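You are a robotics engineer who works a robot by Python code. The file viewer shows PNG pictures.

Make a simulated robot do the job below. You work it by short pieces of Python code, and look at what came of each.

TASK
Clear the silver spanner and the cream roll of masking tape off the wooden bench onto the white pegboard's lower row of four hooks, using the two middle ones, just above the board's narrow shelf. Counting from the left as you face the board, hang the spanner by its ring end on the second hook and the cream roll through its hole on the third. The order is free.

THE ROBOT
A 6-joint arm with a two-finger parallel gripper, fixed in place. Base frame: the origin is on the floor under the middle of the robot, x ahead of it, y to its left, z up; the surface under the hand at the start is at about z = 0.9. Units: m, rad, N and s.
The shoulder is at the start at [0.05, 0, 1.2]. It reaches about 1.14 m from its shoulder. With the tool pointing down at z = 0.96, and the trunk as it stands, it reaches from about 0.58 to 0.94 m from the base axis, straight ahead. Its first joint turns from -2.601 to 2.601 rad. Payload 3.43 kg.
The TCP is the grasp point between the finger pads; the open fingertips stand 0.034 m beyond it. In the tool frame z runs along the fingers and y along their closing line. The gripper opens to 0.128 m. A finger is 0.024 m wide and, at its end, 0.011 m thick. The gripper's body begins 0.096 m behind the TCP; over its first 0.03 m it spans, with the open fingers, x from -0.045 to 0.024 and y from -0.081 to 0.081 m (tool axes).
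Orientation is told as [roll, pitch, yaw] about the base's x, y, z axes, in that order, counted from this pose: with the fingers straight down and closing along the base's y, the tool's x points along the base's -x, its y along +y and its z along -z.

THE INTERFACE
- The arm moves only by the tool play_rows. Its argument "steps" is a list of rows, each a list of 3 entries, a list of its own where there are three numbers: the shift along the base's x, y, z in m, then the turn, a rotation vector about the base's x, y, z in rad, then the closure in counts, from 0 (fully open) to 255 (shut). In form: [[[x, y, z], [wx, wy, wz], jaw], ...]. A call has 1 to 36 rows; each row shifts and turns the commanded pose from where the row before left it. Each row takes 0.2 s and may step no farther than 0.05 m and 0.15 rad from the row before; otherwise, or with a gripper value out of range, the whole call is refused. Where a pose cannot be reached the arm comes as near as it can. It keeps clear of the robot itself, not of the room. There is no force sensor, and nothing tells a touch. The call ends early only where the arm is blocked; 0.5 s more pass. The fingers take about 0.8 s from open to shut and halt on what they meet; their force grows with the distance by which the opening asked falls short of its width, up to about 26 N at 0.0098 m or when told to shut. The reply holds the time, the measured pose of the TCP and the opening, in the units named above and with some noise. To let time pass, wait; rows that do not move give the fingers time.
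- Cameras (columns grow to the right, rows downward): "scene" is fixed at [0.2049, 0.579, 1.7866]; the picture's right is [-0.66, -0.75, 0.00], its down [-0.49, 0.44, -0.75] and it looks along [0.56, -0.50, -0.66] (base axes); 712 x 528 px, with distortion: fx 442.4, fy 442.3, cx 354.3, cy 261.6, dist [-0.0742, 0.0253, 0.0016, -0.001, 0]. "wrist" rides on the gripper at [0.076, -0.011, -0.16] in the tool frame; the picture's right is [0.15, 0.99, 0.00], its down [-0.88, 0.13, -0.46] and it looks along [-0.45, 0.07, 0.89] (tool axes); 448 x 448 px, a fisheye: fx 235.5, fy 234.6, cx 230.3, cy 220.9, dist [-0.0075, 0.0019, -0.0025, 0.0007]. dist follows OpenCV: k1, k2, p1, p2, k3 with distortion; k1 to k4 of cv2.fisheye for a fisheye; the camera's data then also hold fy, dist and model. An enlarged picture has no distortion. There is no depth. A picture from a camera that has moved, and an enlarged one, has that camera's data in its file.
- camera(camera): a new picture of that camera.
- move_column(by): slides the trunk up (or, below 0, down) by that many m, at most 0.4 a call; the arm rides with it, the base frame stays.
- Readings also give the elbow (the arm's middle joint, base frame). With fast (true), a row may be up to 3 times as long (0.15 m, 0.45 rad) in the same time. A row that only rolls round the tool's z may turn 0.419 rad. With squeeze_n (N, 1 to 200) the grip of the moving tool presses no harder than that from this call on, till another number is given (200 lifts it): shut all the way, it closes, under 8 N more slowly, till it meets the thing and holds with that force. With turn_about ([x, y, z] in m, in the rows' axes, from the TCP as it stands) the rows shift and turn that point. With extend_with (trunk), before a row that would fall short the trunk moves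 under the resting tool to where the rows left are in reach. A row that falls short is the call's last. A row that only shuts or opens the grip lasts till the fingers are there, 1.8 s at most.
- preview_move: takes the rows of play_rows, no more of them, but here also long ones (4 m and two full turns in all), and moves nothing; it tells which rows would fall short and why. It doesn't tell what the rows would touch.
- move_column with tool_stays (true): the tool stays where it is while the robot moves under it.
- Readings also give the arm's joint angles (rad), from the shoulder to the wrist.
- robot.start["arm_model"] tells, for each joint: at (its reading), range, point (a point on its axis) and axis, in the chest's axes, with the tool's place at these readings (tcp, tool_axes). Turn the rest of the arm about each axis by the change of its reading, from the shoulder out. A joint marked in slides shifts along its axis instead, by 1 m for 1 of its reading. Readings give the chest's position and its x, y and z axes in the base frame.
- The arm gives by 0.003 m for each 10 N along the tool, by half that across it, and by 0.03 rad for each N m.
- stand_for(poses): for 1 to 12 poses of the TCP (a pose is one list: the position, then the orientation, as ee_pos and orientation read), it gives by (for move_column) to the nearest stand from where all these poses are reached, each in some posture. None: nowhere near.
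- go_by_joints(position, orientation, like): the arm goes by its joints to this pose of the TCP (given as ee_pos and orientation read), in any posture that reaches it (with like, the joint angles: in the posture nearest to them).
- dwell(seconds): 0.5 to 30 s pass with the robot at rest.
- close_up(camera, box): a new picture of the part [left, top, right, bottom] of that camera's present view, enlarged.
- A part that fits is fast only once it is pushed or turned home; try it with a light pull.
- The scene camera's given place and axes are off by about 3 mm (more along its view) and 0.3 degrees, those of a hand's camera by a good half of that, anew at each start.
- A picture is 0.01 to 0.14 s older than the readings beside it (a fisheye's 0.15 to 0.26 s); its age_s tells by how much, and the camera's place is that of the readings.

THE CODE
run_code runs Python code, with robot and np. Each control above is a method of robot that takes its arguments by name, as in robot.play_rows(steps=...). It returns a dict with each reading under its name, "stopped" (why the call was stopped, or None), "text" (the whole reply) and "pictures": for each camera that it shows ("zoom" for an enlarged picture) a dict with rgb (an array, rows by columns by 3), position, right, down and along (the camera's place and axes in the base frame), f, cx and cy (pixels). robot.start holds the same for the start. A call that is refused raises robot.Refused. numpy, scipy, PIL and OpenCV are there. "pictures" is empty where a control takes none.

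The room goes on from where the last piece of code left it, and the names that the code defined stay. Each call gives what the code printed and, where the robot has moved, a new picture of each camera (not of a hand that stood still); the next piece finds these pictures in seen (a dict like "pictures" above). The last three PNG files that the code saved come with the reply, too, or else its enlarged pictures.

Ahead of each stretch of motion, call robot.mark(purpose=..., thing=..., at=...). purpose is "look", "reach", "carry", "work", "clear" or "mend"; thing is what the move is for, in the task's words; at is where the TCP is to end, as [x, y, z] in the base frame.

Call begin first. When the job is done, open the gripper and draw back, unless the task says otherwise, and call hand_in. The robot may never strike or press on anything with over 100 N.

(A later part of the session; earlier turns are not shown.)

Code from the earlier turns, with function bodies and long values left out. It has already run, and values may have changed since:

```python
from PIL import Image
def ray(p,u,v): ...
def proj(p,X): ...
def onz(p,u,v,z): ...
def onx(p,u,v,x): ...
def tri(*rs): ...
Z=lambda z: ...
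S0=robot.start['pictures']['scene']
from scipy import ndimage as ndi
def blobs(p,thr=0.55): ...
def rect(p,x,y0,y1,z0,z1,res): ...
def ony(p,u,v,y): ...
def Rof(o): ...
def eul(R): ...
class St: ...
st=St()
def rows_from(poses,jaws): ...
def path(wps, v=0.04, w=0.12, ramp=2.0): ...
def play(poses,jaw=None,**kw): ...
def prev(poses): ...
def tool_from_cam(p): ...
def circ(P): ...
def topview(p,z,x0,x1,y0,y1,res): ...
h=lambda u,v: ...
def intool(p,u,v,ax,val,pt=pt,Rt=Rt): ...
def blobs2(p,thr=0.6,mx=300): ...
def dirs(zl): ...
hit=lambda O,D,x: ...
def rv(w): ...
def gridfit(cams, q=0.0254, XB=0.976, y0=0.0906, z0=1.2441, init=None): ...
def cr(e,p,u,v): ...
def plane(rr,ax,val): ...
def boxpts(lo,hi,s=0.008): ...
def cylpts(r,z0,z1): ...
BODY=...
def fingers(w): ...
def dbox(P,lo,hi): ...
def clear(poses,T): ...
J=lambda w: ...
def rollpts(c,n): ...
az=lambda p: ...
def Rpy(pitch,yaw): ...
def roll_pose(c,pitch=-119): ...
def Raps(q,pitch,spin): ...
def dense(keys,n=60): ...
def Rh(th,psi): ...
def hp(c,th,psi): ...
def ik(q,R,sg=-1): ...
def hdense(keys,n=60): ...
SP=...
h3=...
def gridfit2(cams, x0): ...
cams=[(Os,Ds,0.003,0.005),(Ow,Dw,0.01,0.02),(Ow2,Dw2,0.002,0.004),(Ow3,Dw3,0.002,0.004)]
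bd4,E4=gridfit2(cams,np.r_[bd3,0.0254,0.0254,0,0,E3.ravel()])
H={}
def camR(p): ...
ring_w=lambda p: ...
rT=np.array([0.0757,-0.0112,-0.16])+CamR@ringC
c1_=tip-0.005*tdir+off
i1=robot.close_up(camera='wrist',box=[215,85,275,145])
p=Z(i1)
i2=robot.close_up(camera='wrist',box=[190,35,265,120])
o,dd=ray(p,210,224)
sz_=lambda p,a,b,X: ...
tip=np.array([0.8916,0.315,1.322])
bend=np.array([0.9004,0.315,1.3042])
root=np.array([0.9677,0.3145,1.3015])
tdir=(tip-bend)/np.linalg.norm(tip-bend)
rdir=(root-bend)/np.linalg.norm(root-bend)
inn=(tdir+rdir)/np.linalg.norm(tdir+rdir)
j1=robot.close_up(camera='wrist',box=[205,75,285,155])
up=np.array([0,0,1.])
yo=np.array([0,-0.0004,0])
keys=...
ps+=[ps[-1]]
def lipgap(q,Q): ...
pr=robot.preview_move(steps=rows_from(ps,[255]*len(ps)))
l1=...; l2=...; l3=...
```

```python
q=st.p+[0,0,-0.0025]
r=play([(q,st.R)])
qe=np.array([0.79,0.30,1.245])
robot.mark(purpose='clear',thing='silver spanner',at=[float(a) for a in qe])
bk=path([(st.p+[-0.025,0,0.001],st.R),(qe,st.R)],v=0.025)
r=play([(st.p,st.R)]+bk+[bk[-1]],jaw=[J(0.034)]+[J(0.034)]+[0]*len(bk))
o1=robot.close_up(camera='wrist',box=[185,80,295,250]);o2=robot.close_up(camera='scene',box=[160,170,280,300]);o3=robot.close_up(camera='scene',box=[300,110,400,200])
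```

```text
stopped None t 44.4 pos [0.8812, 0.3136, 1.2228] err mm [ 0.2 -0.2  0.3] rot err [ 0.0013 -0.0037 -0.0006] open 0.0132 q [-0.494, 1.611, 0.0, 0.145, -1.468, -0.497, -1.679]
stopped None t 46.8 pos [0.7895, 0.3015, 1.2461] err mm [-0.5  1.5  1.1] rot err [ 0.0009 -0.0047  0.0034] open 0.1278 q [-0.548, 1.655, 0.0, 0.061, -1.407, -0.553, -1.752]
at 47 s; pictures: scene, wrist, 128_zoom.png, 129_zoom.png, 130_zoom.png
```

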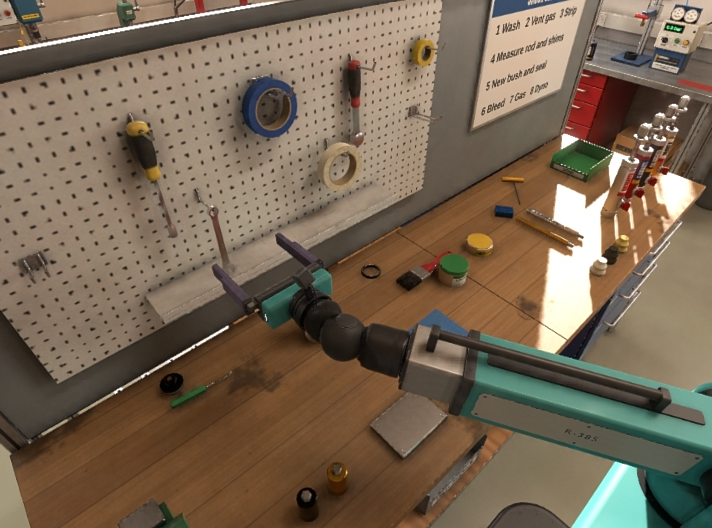

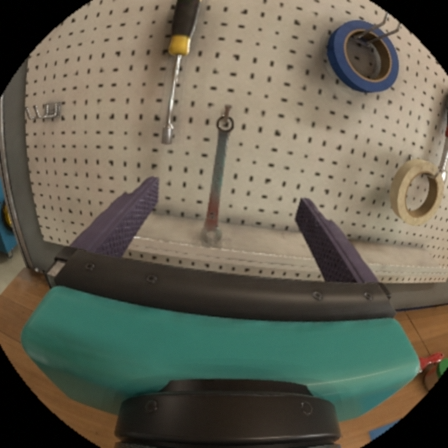

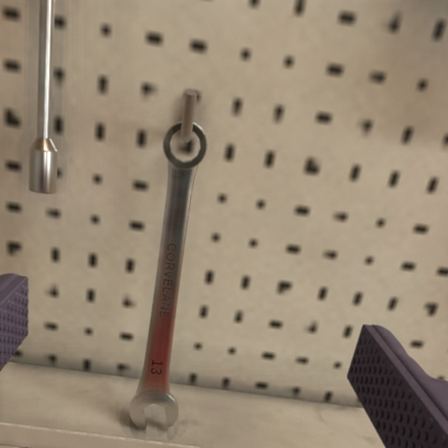

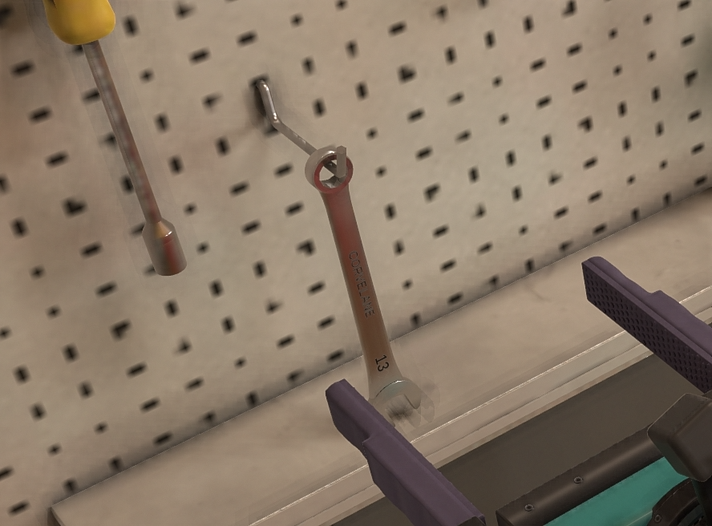

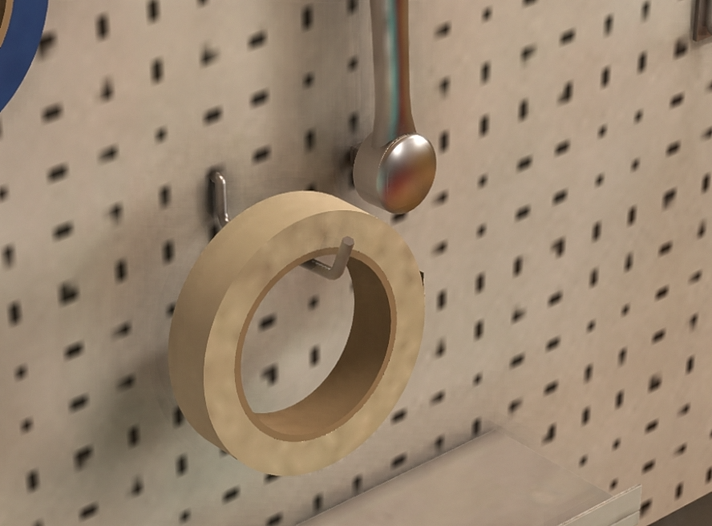

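```python
import time
time.sleep(2)
f1=robot.close_up(camera='wrist',box=[206,100,246,140]);f2=robot.close_up(camera='wrist',box=[190,215,235,260]);f3=robot.close_up(camera='scene',box=[160,170,280,300]);f4=robot.close_up(camera='scene',box=[195,195,235,228])
Sn=robot.camera(camera='scene')['pictures']['scene']
df=np.abs(ndi.gaussian_filter(Sn['rgb'].astype(float),(1,1,0))-ndi.gaussian_filter(S0['rgb'].astype(float),(1,1,0))).max(2)
Image.fromarray(np.clip(df*5,0,255).astype(np.uint8)).save('diff.png')
Image.fromarray(np.hstack([Z(f1)['rgb'],Z(f2)['rgb']])).save('f12.png');Image.fromarray(np.hstack([Z(f3)['rgb'],Z(f4)['rgb']])).save('f34.png')
```

```text
at 47 s; pictures: diff.png, f12.png, f34.png
```

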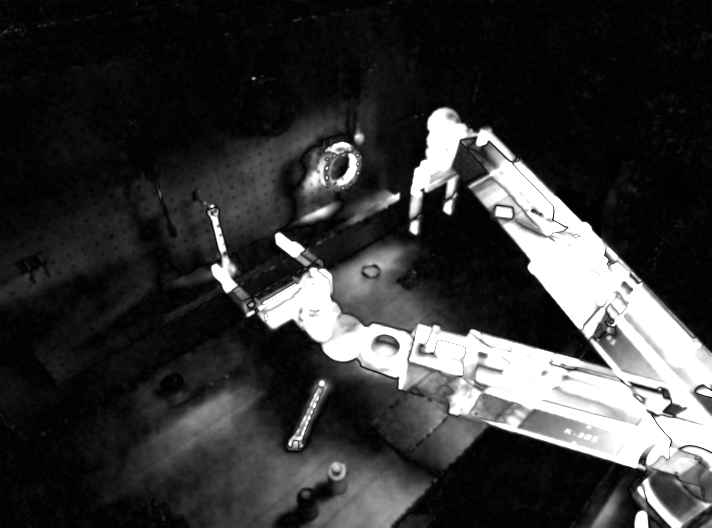

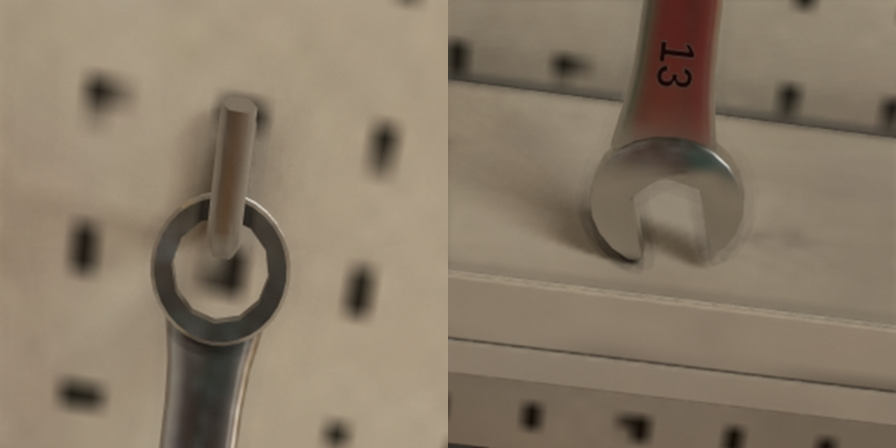

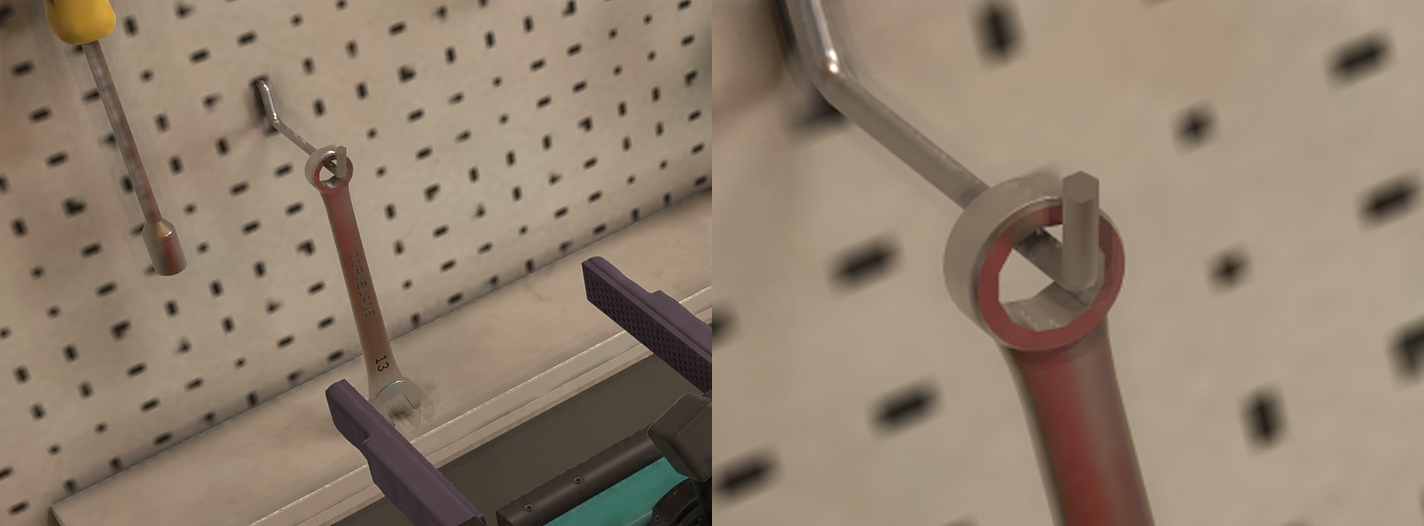

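```python
wz4=[robot.close_up(camera='wrist',box=b) for b in ([60,120,160,210],[170,100,280,210],[240,60,340,160],[300,100,400,200],[70,30,170,130])]
Dw4=dirs(wz4);Ow4=np.array(Z(wz4[0])['position'])
bd5,E5=gridfit2(cams+[(Ow4,Dw4,0.003,0.005)],np.r_[bd4,E4.ravel(),0,0,0,0,0.005,0])
s_=lambda z,u,v:cr(E5[0],Z(z),u,v);w_=lambda z,u,v:cr(E5[4],Z(z),u,v)
rc=tri(s_(f4,338,273),w_(f1,220.5,269));tp=tri(s_(f4,369,186),w_(f1,239,104));print('ring front centre',rc,'tip',tp,rc[0]-tp[0])
rt=plane(s_(f4,122,80),1,tp[0][1]);bn=plane(s_(f4,372,286),1,tp[0][1]);print('root',rt,'bend',bn)
xr=rc[0][0]+0.004;print('rod z at ring',np.interp(xr,[bn[0],rt[0]],[bn[2],rt[2]]),'ring centre z',rc[0][2])
f5=robot.close_up(camera='scene',box=[212,255,248,283])
print('shelf back line',[plane(w_(f2,*uv),0,bd5[0]) for uv in [(0,80),(447,133)]])
```

```text
board [0.97525, 0.08681, 1.24727, 0.02535, 0.02535, -0.00607, 0.00064] [0.63, 0.62, 0.63, 0.63, 0.6]
[[ 0.001  -0.0006 -0.0056  0.0005 -0.0086 -0.0062]
 [-0.0046  0.0009 -0.0004  0.0026  0.0099 -0.0014]
 [-0.0001  0.002  -0.0004  0.0035  0.0067  0.0013]
 [ 0.0001 -0.0012  0.0028  0.0009  0.006   0.0035]
 [-0.0006 -0.0014  0.0004 -0.0015 -0.0029 -0.0005]]
ring front centre (array([0.91  , 0.3148, 1.3031]), [0.0, 0.0]) tip (array([0.8919, 0.3149, 1.3253]), [0.0, 0.0]) [ 0.018  -0.0001 -0.0222]
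root [0.9681 0.3149 1.3046] bend [0.8993 0.3149 1.3066]
rod z at ring 1.3061794610341197 ring centre z 1.3030729487044022
shelf back line [array([0.9752, 0.3673, 1.1393]), array([0.9752, 0.2632, 1.1408])]
at 47 s; pictures: 140_zoom.png, 141_zoom.png, 142_zoom.png
```

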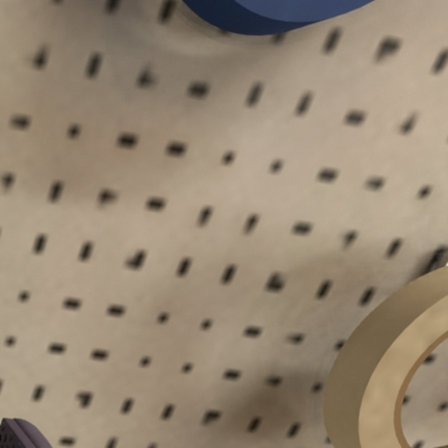

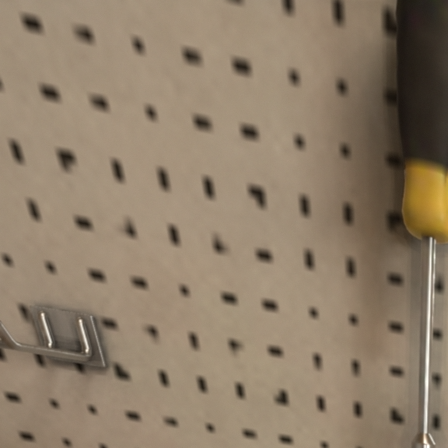

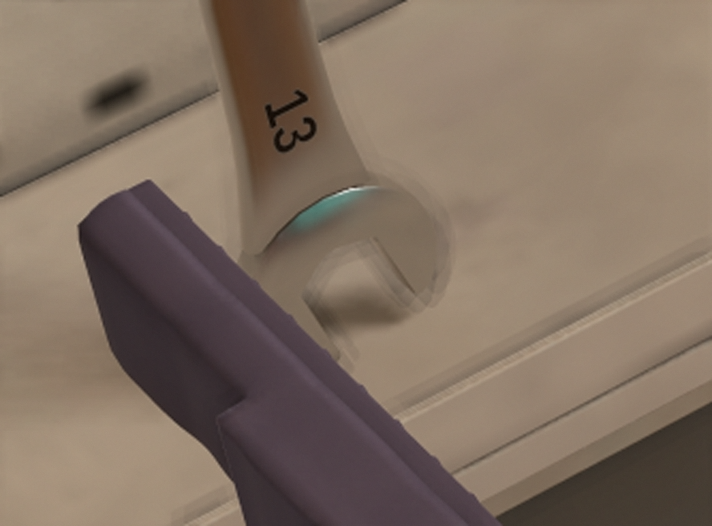

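```python
for n,a,b in (('R corner',(374,238),(253,190)),('L corner',(303,297),(187,197)),('R tip',(418,294),(261,256)),('L tip',(338,350),(191,259)),('13',(290,122),(227,65))):
    X,e=tri(s_(f5,*a),w_(f2,*b));print(n,X,e,'from ring',X-rc[0])
# lip and shelf lines near the spanner: intersect the two cameras' sight planes
def line_xz(rsA,rsB,y):
    A=[];b=[]
    for (o,d1),(_,d2) in (rsA,rsB):
        n=np.cross(d1,d2);A.append([n[0],n[2]]);b.append(n@o-n[1]*y)
    return np.linalg.solve(A,b)
print('back edge',line_xz((s_(f5,0,193),s_(f5,405,0)),(w_(f2,0,80),w_(f2,447,133)),0.315))
print('lip top front',line_xz((s_(f5,400,424),s_(f5,711,257)),(w_(f2,0,279),w_(f2,447,333)),0.315))
print('plate top front',line_xz((s_(f5,450,475),s_(f5,711,337)),(w_(f2,0,338),w_(f2,447,392)),0.315))
print('plate bottom front',line_xz((s_(f5,480,497),s_(f5,711,375)),(w_(f2,0,370),w_(f2,447,424)),0.315))
def enh(z,box,k):
    a=Z(z)['rgb'][box[1]:box[3],box[0]:box[2]].astype(float);lo,hi=np.percentile(a,[0.5,99.5])
    return Image.fromarray(np.clip((a-lo)/(hi-lo)*255,0,255).astype(np.uint8)).resize((a.shape[1]*k,a.shape[0]*k),Image.BICUBIC)
enh(f2,(90,120,330,300),4).save('e1.png');enh(f4,(220,150,440,370),4).save('e2.png')
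```

```text
R corner [0.9099 0.3074 1.1574] [0.0003, 0.0003] from ring [-0.0001 -0.0074 -0.1457]
L corner [0.9092 0.3199 1.1542] [0.0004, 0.0004] from ring [-0.0008  0.0051 -0.1489]
R tip [0.909  0.3037 1.1439] [0.0004, 0.0004] from ring [-0.001  -0.0111 -0.1592]
L tip [0.9091 0.3172 1.1412] [0.0005, 0.0005] from ring [-0.0009  0.0024 -0.1619]
13 [0.9095 0.3152 1.1837] [0.0001, 0.0001] from ring [-0.0005  0.0004 -0.1193]
back edge [0.9748 1.1403]
lip top front [0.8793 1.1513]
plate top front [0.877  1.1401]
plate bottom front [0.8801 1.1306]
at 47 s; pictures: e1.png, e2.png
```

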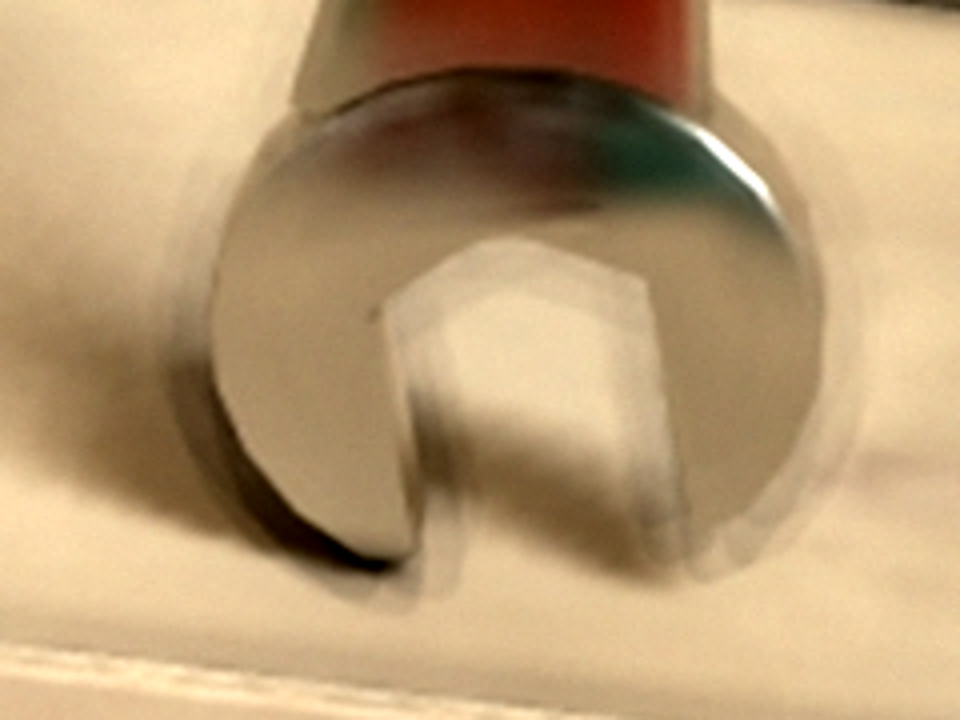

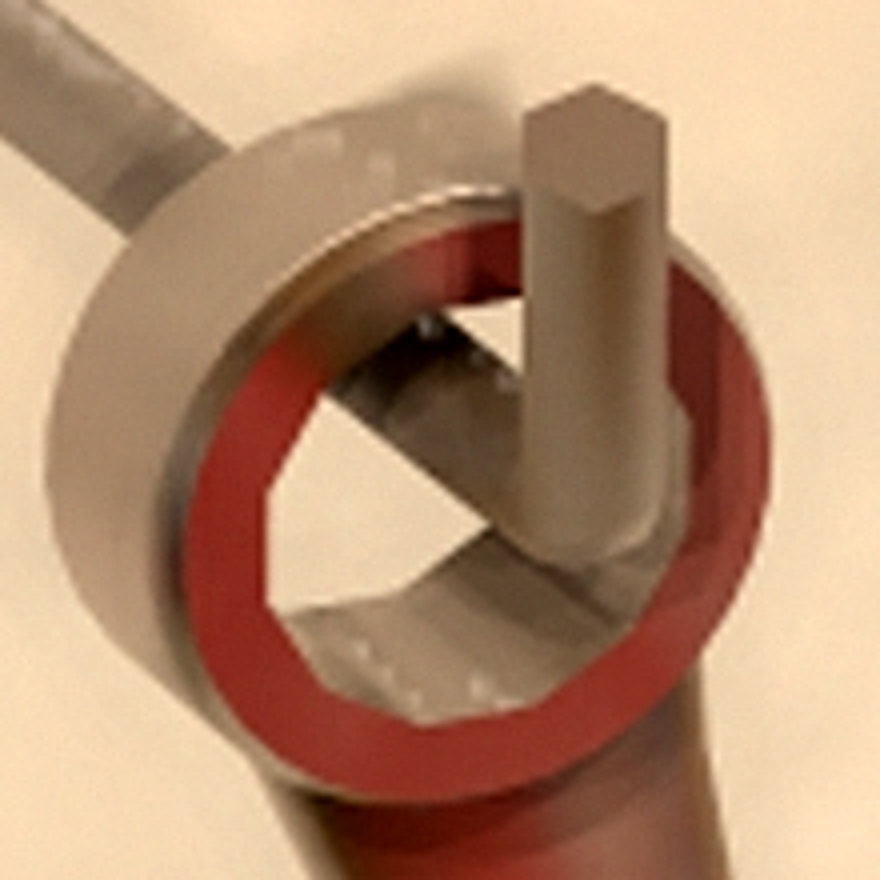

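```python
Ltip=np.array([0.9091,0.3172,1.1412])
def projc(e,p,X): return proj(p,np.array(p['position'])+rv(e[3:]).T@(X-np.array(p['position'])-e[:3]))
print('left tip now, in the held picture',projc(E5[0],Z(l2),Ltip))
a=enh(l2,(335,370,435,450),7);pf=projc(E5[0],Z(l2),Ltip)[0]
uv=np.array([proj(Z(f3),ray(Z(l2),u,v)[0]+ray(Z(l2),u,v)[1])[0] for u,v in [(335,370),(435,450)]]).round().astype(int)
b=enh(f3,(uv[0,0],uv[0,1],uv[1,0],uv[1,1]),7).resize(a.size)
Image.fromarray(np.hstack([np.array(a),np.array(b)])).save('cmp.png')
print('13 held',onx(Z(l3),197,278,0.9078),'ring held',onx(Z(l1),211.5,251,0.9097))
```

```text
left tip now, in the held picture [[394.0542 424.8785]]
13 held [0.9078 0.3151 1.1859] ring held [0.9097 0.3148 1.3027]
at 47 s; pictures: cmp.png
```

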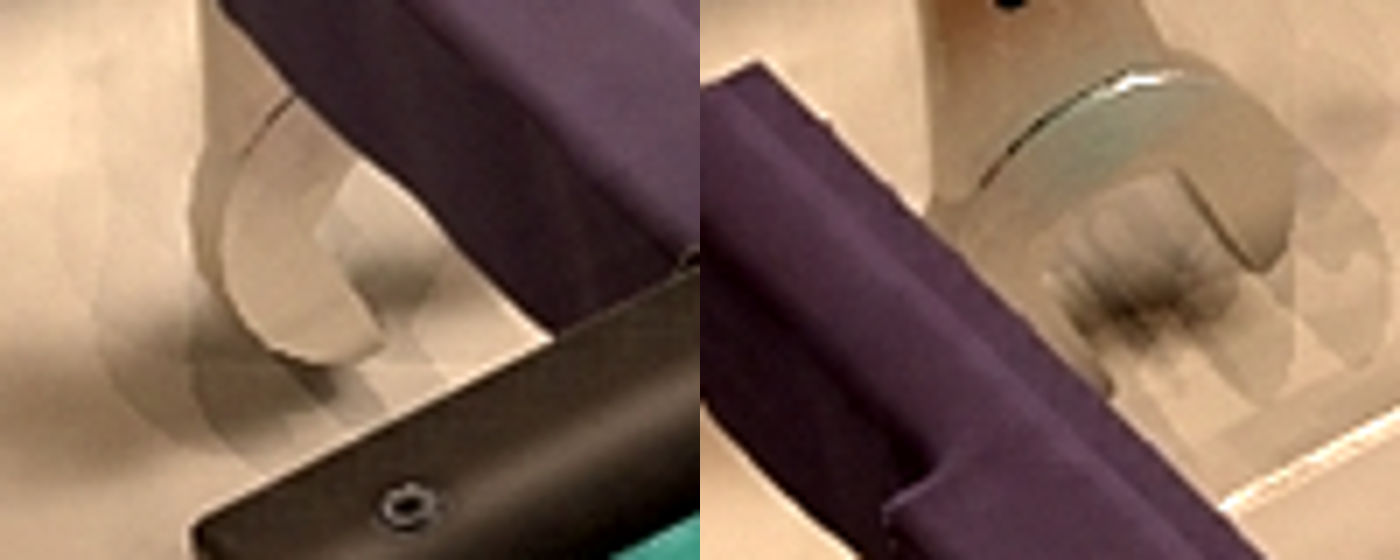

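Request:
hand_in()

```text
Handed in.
```

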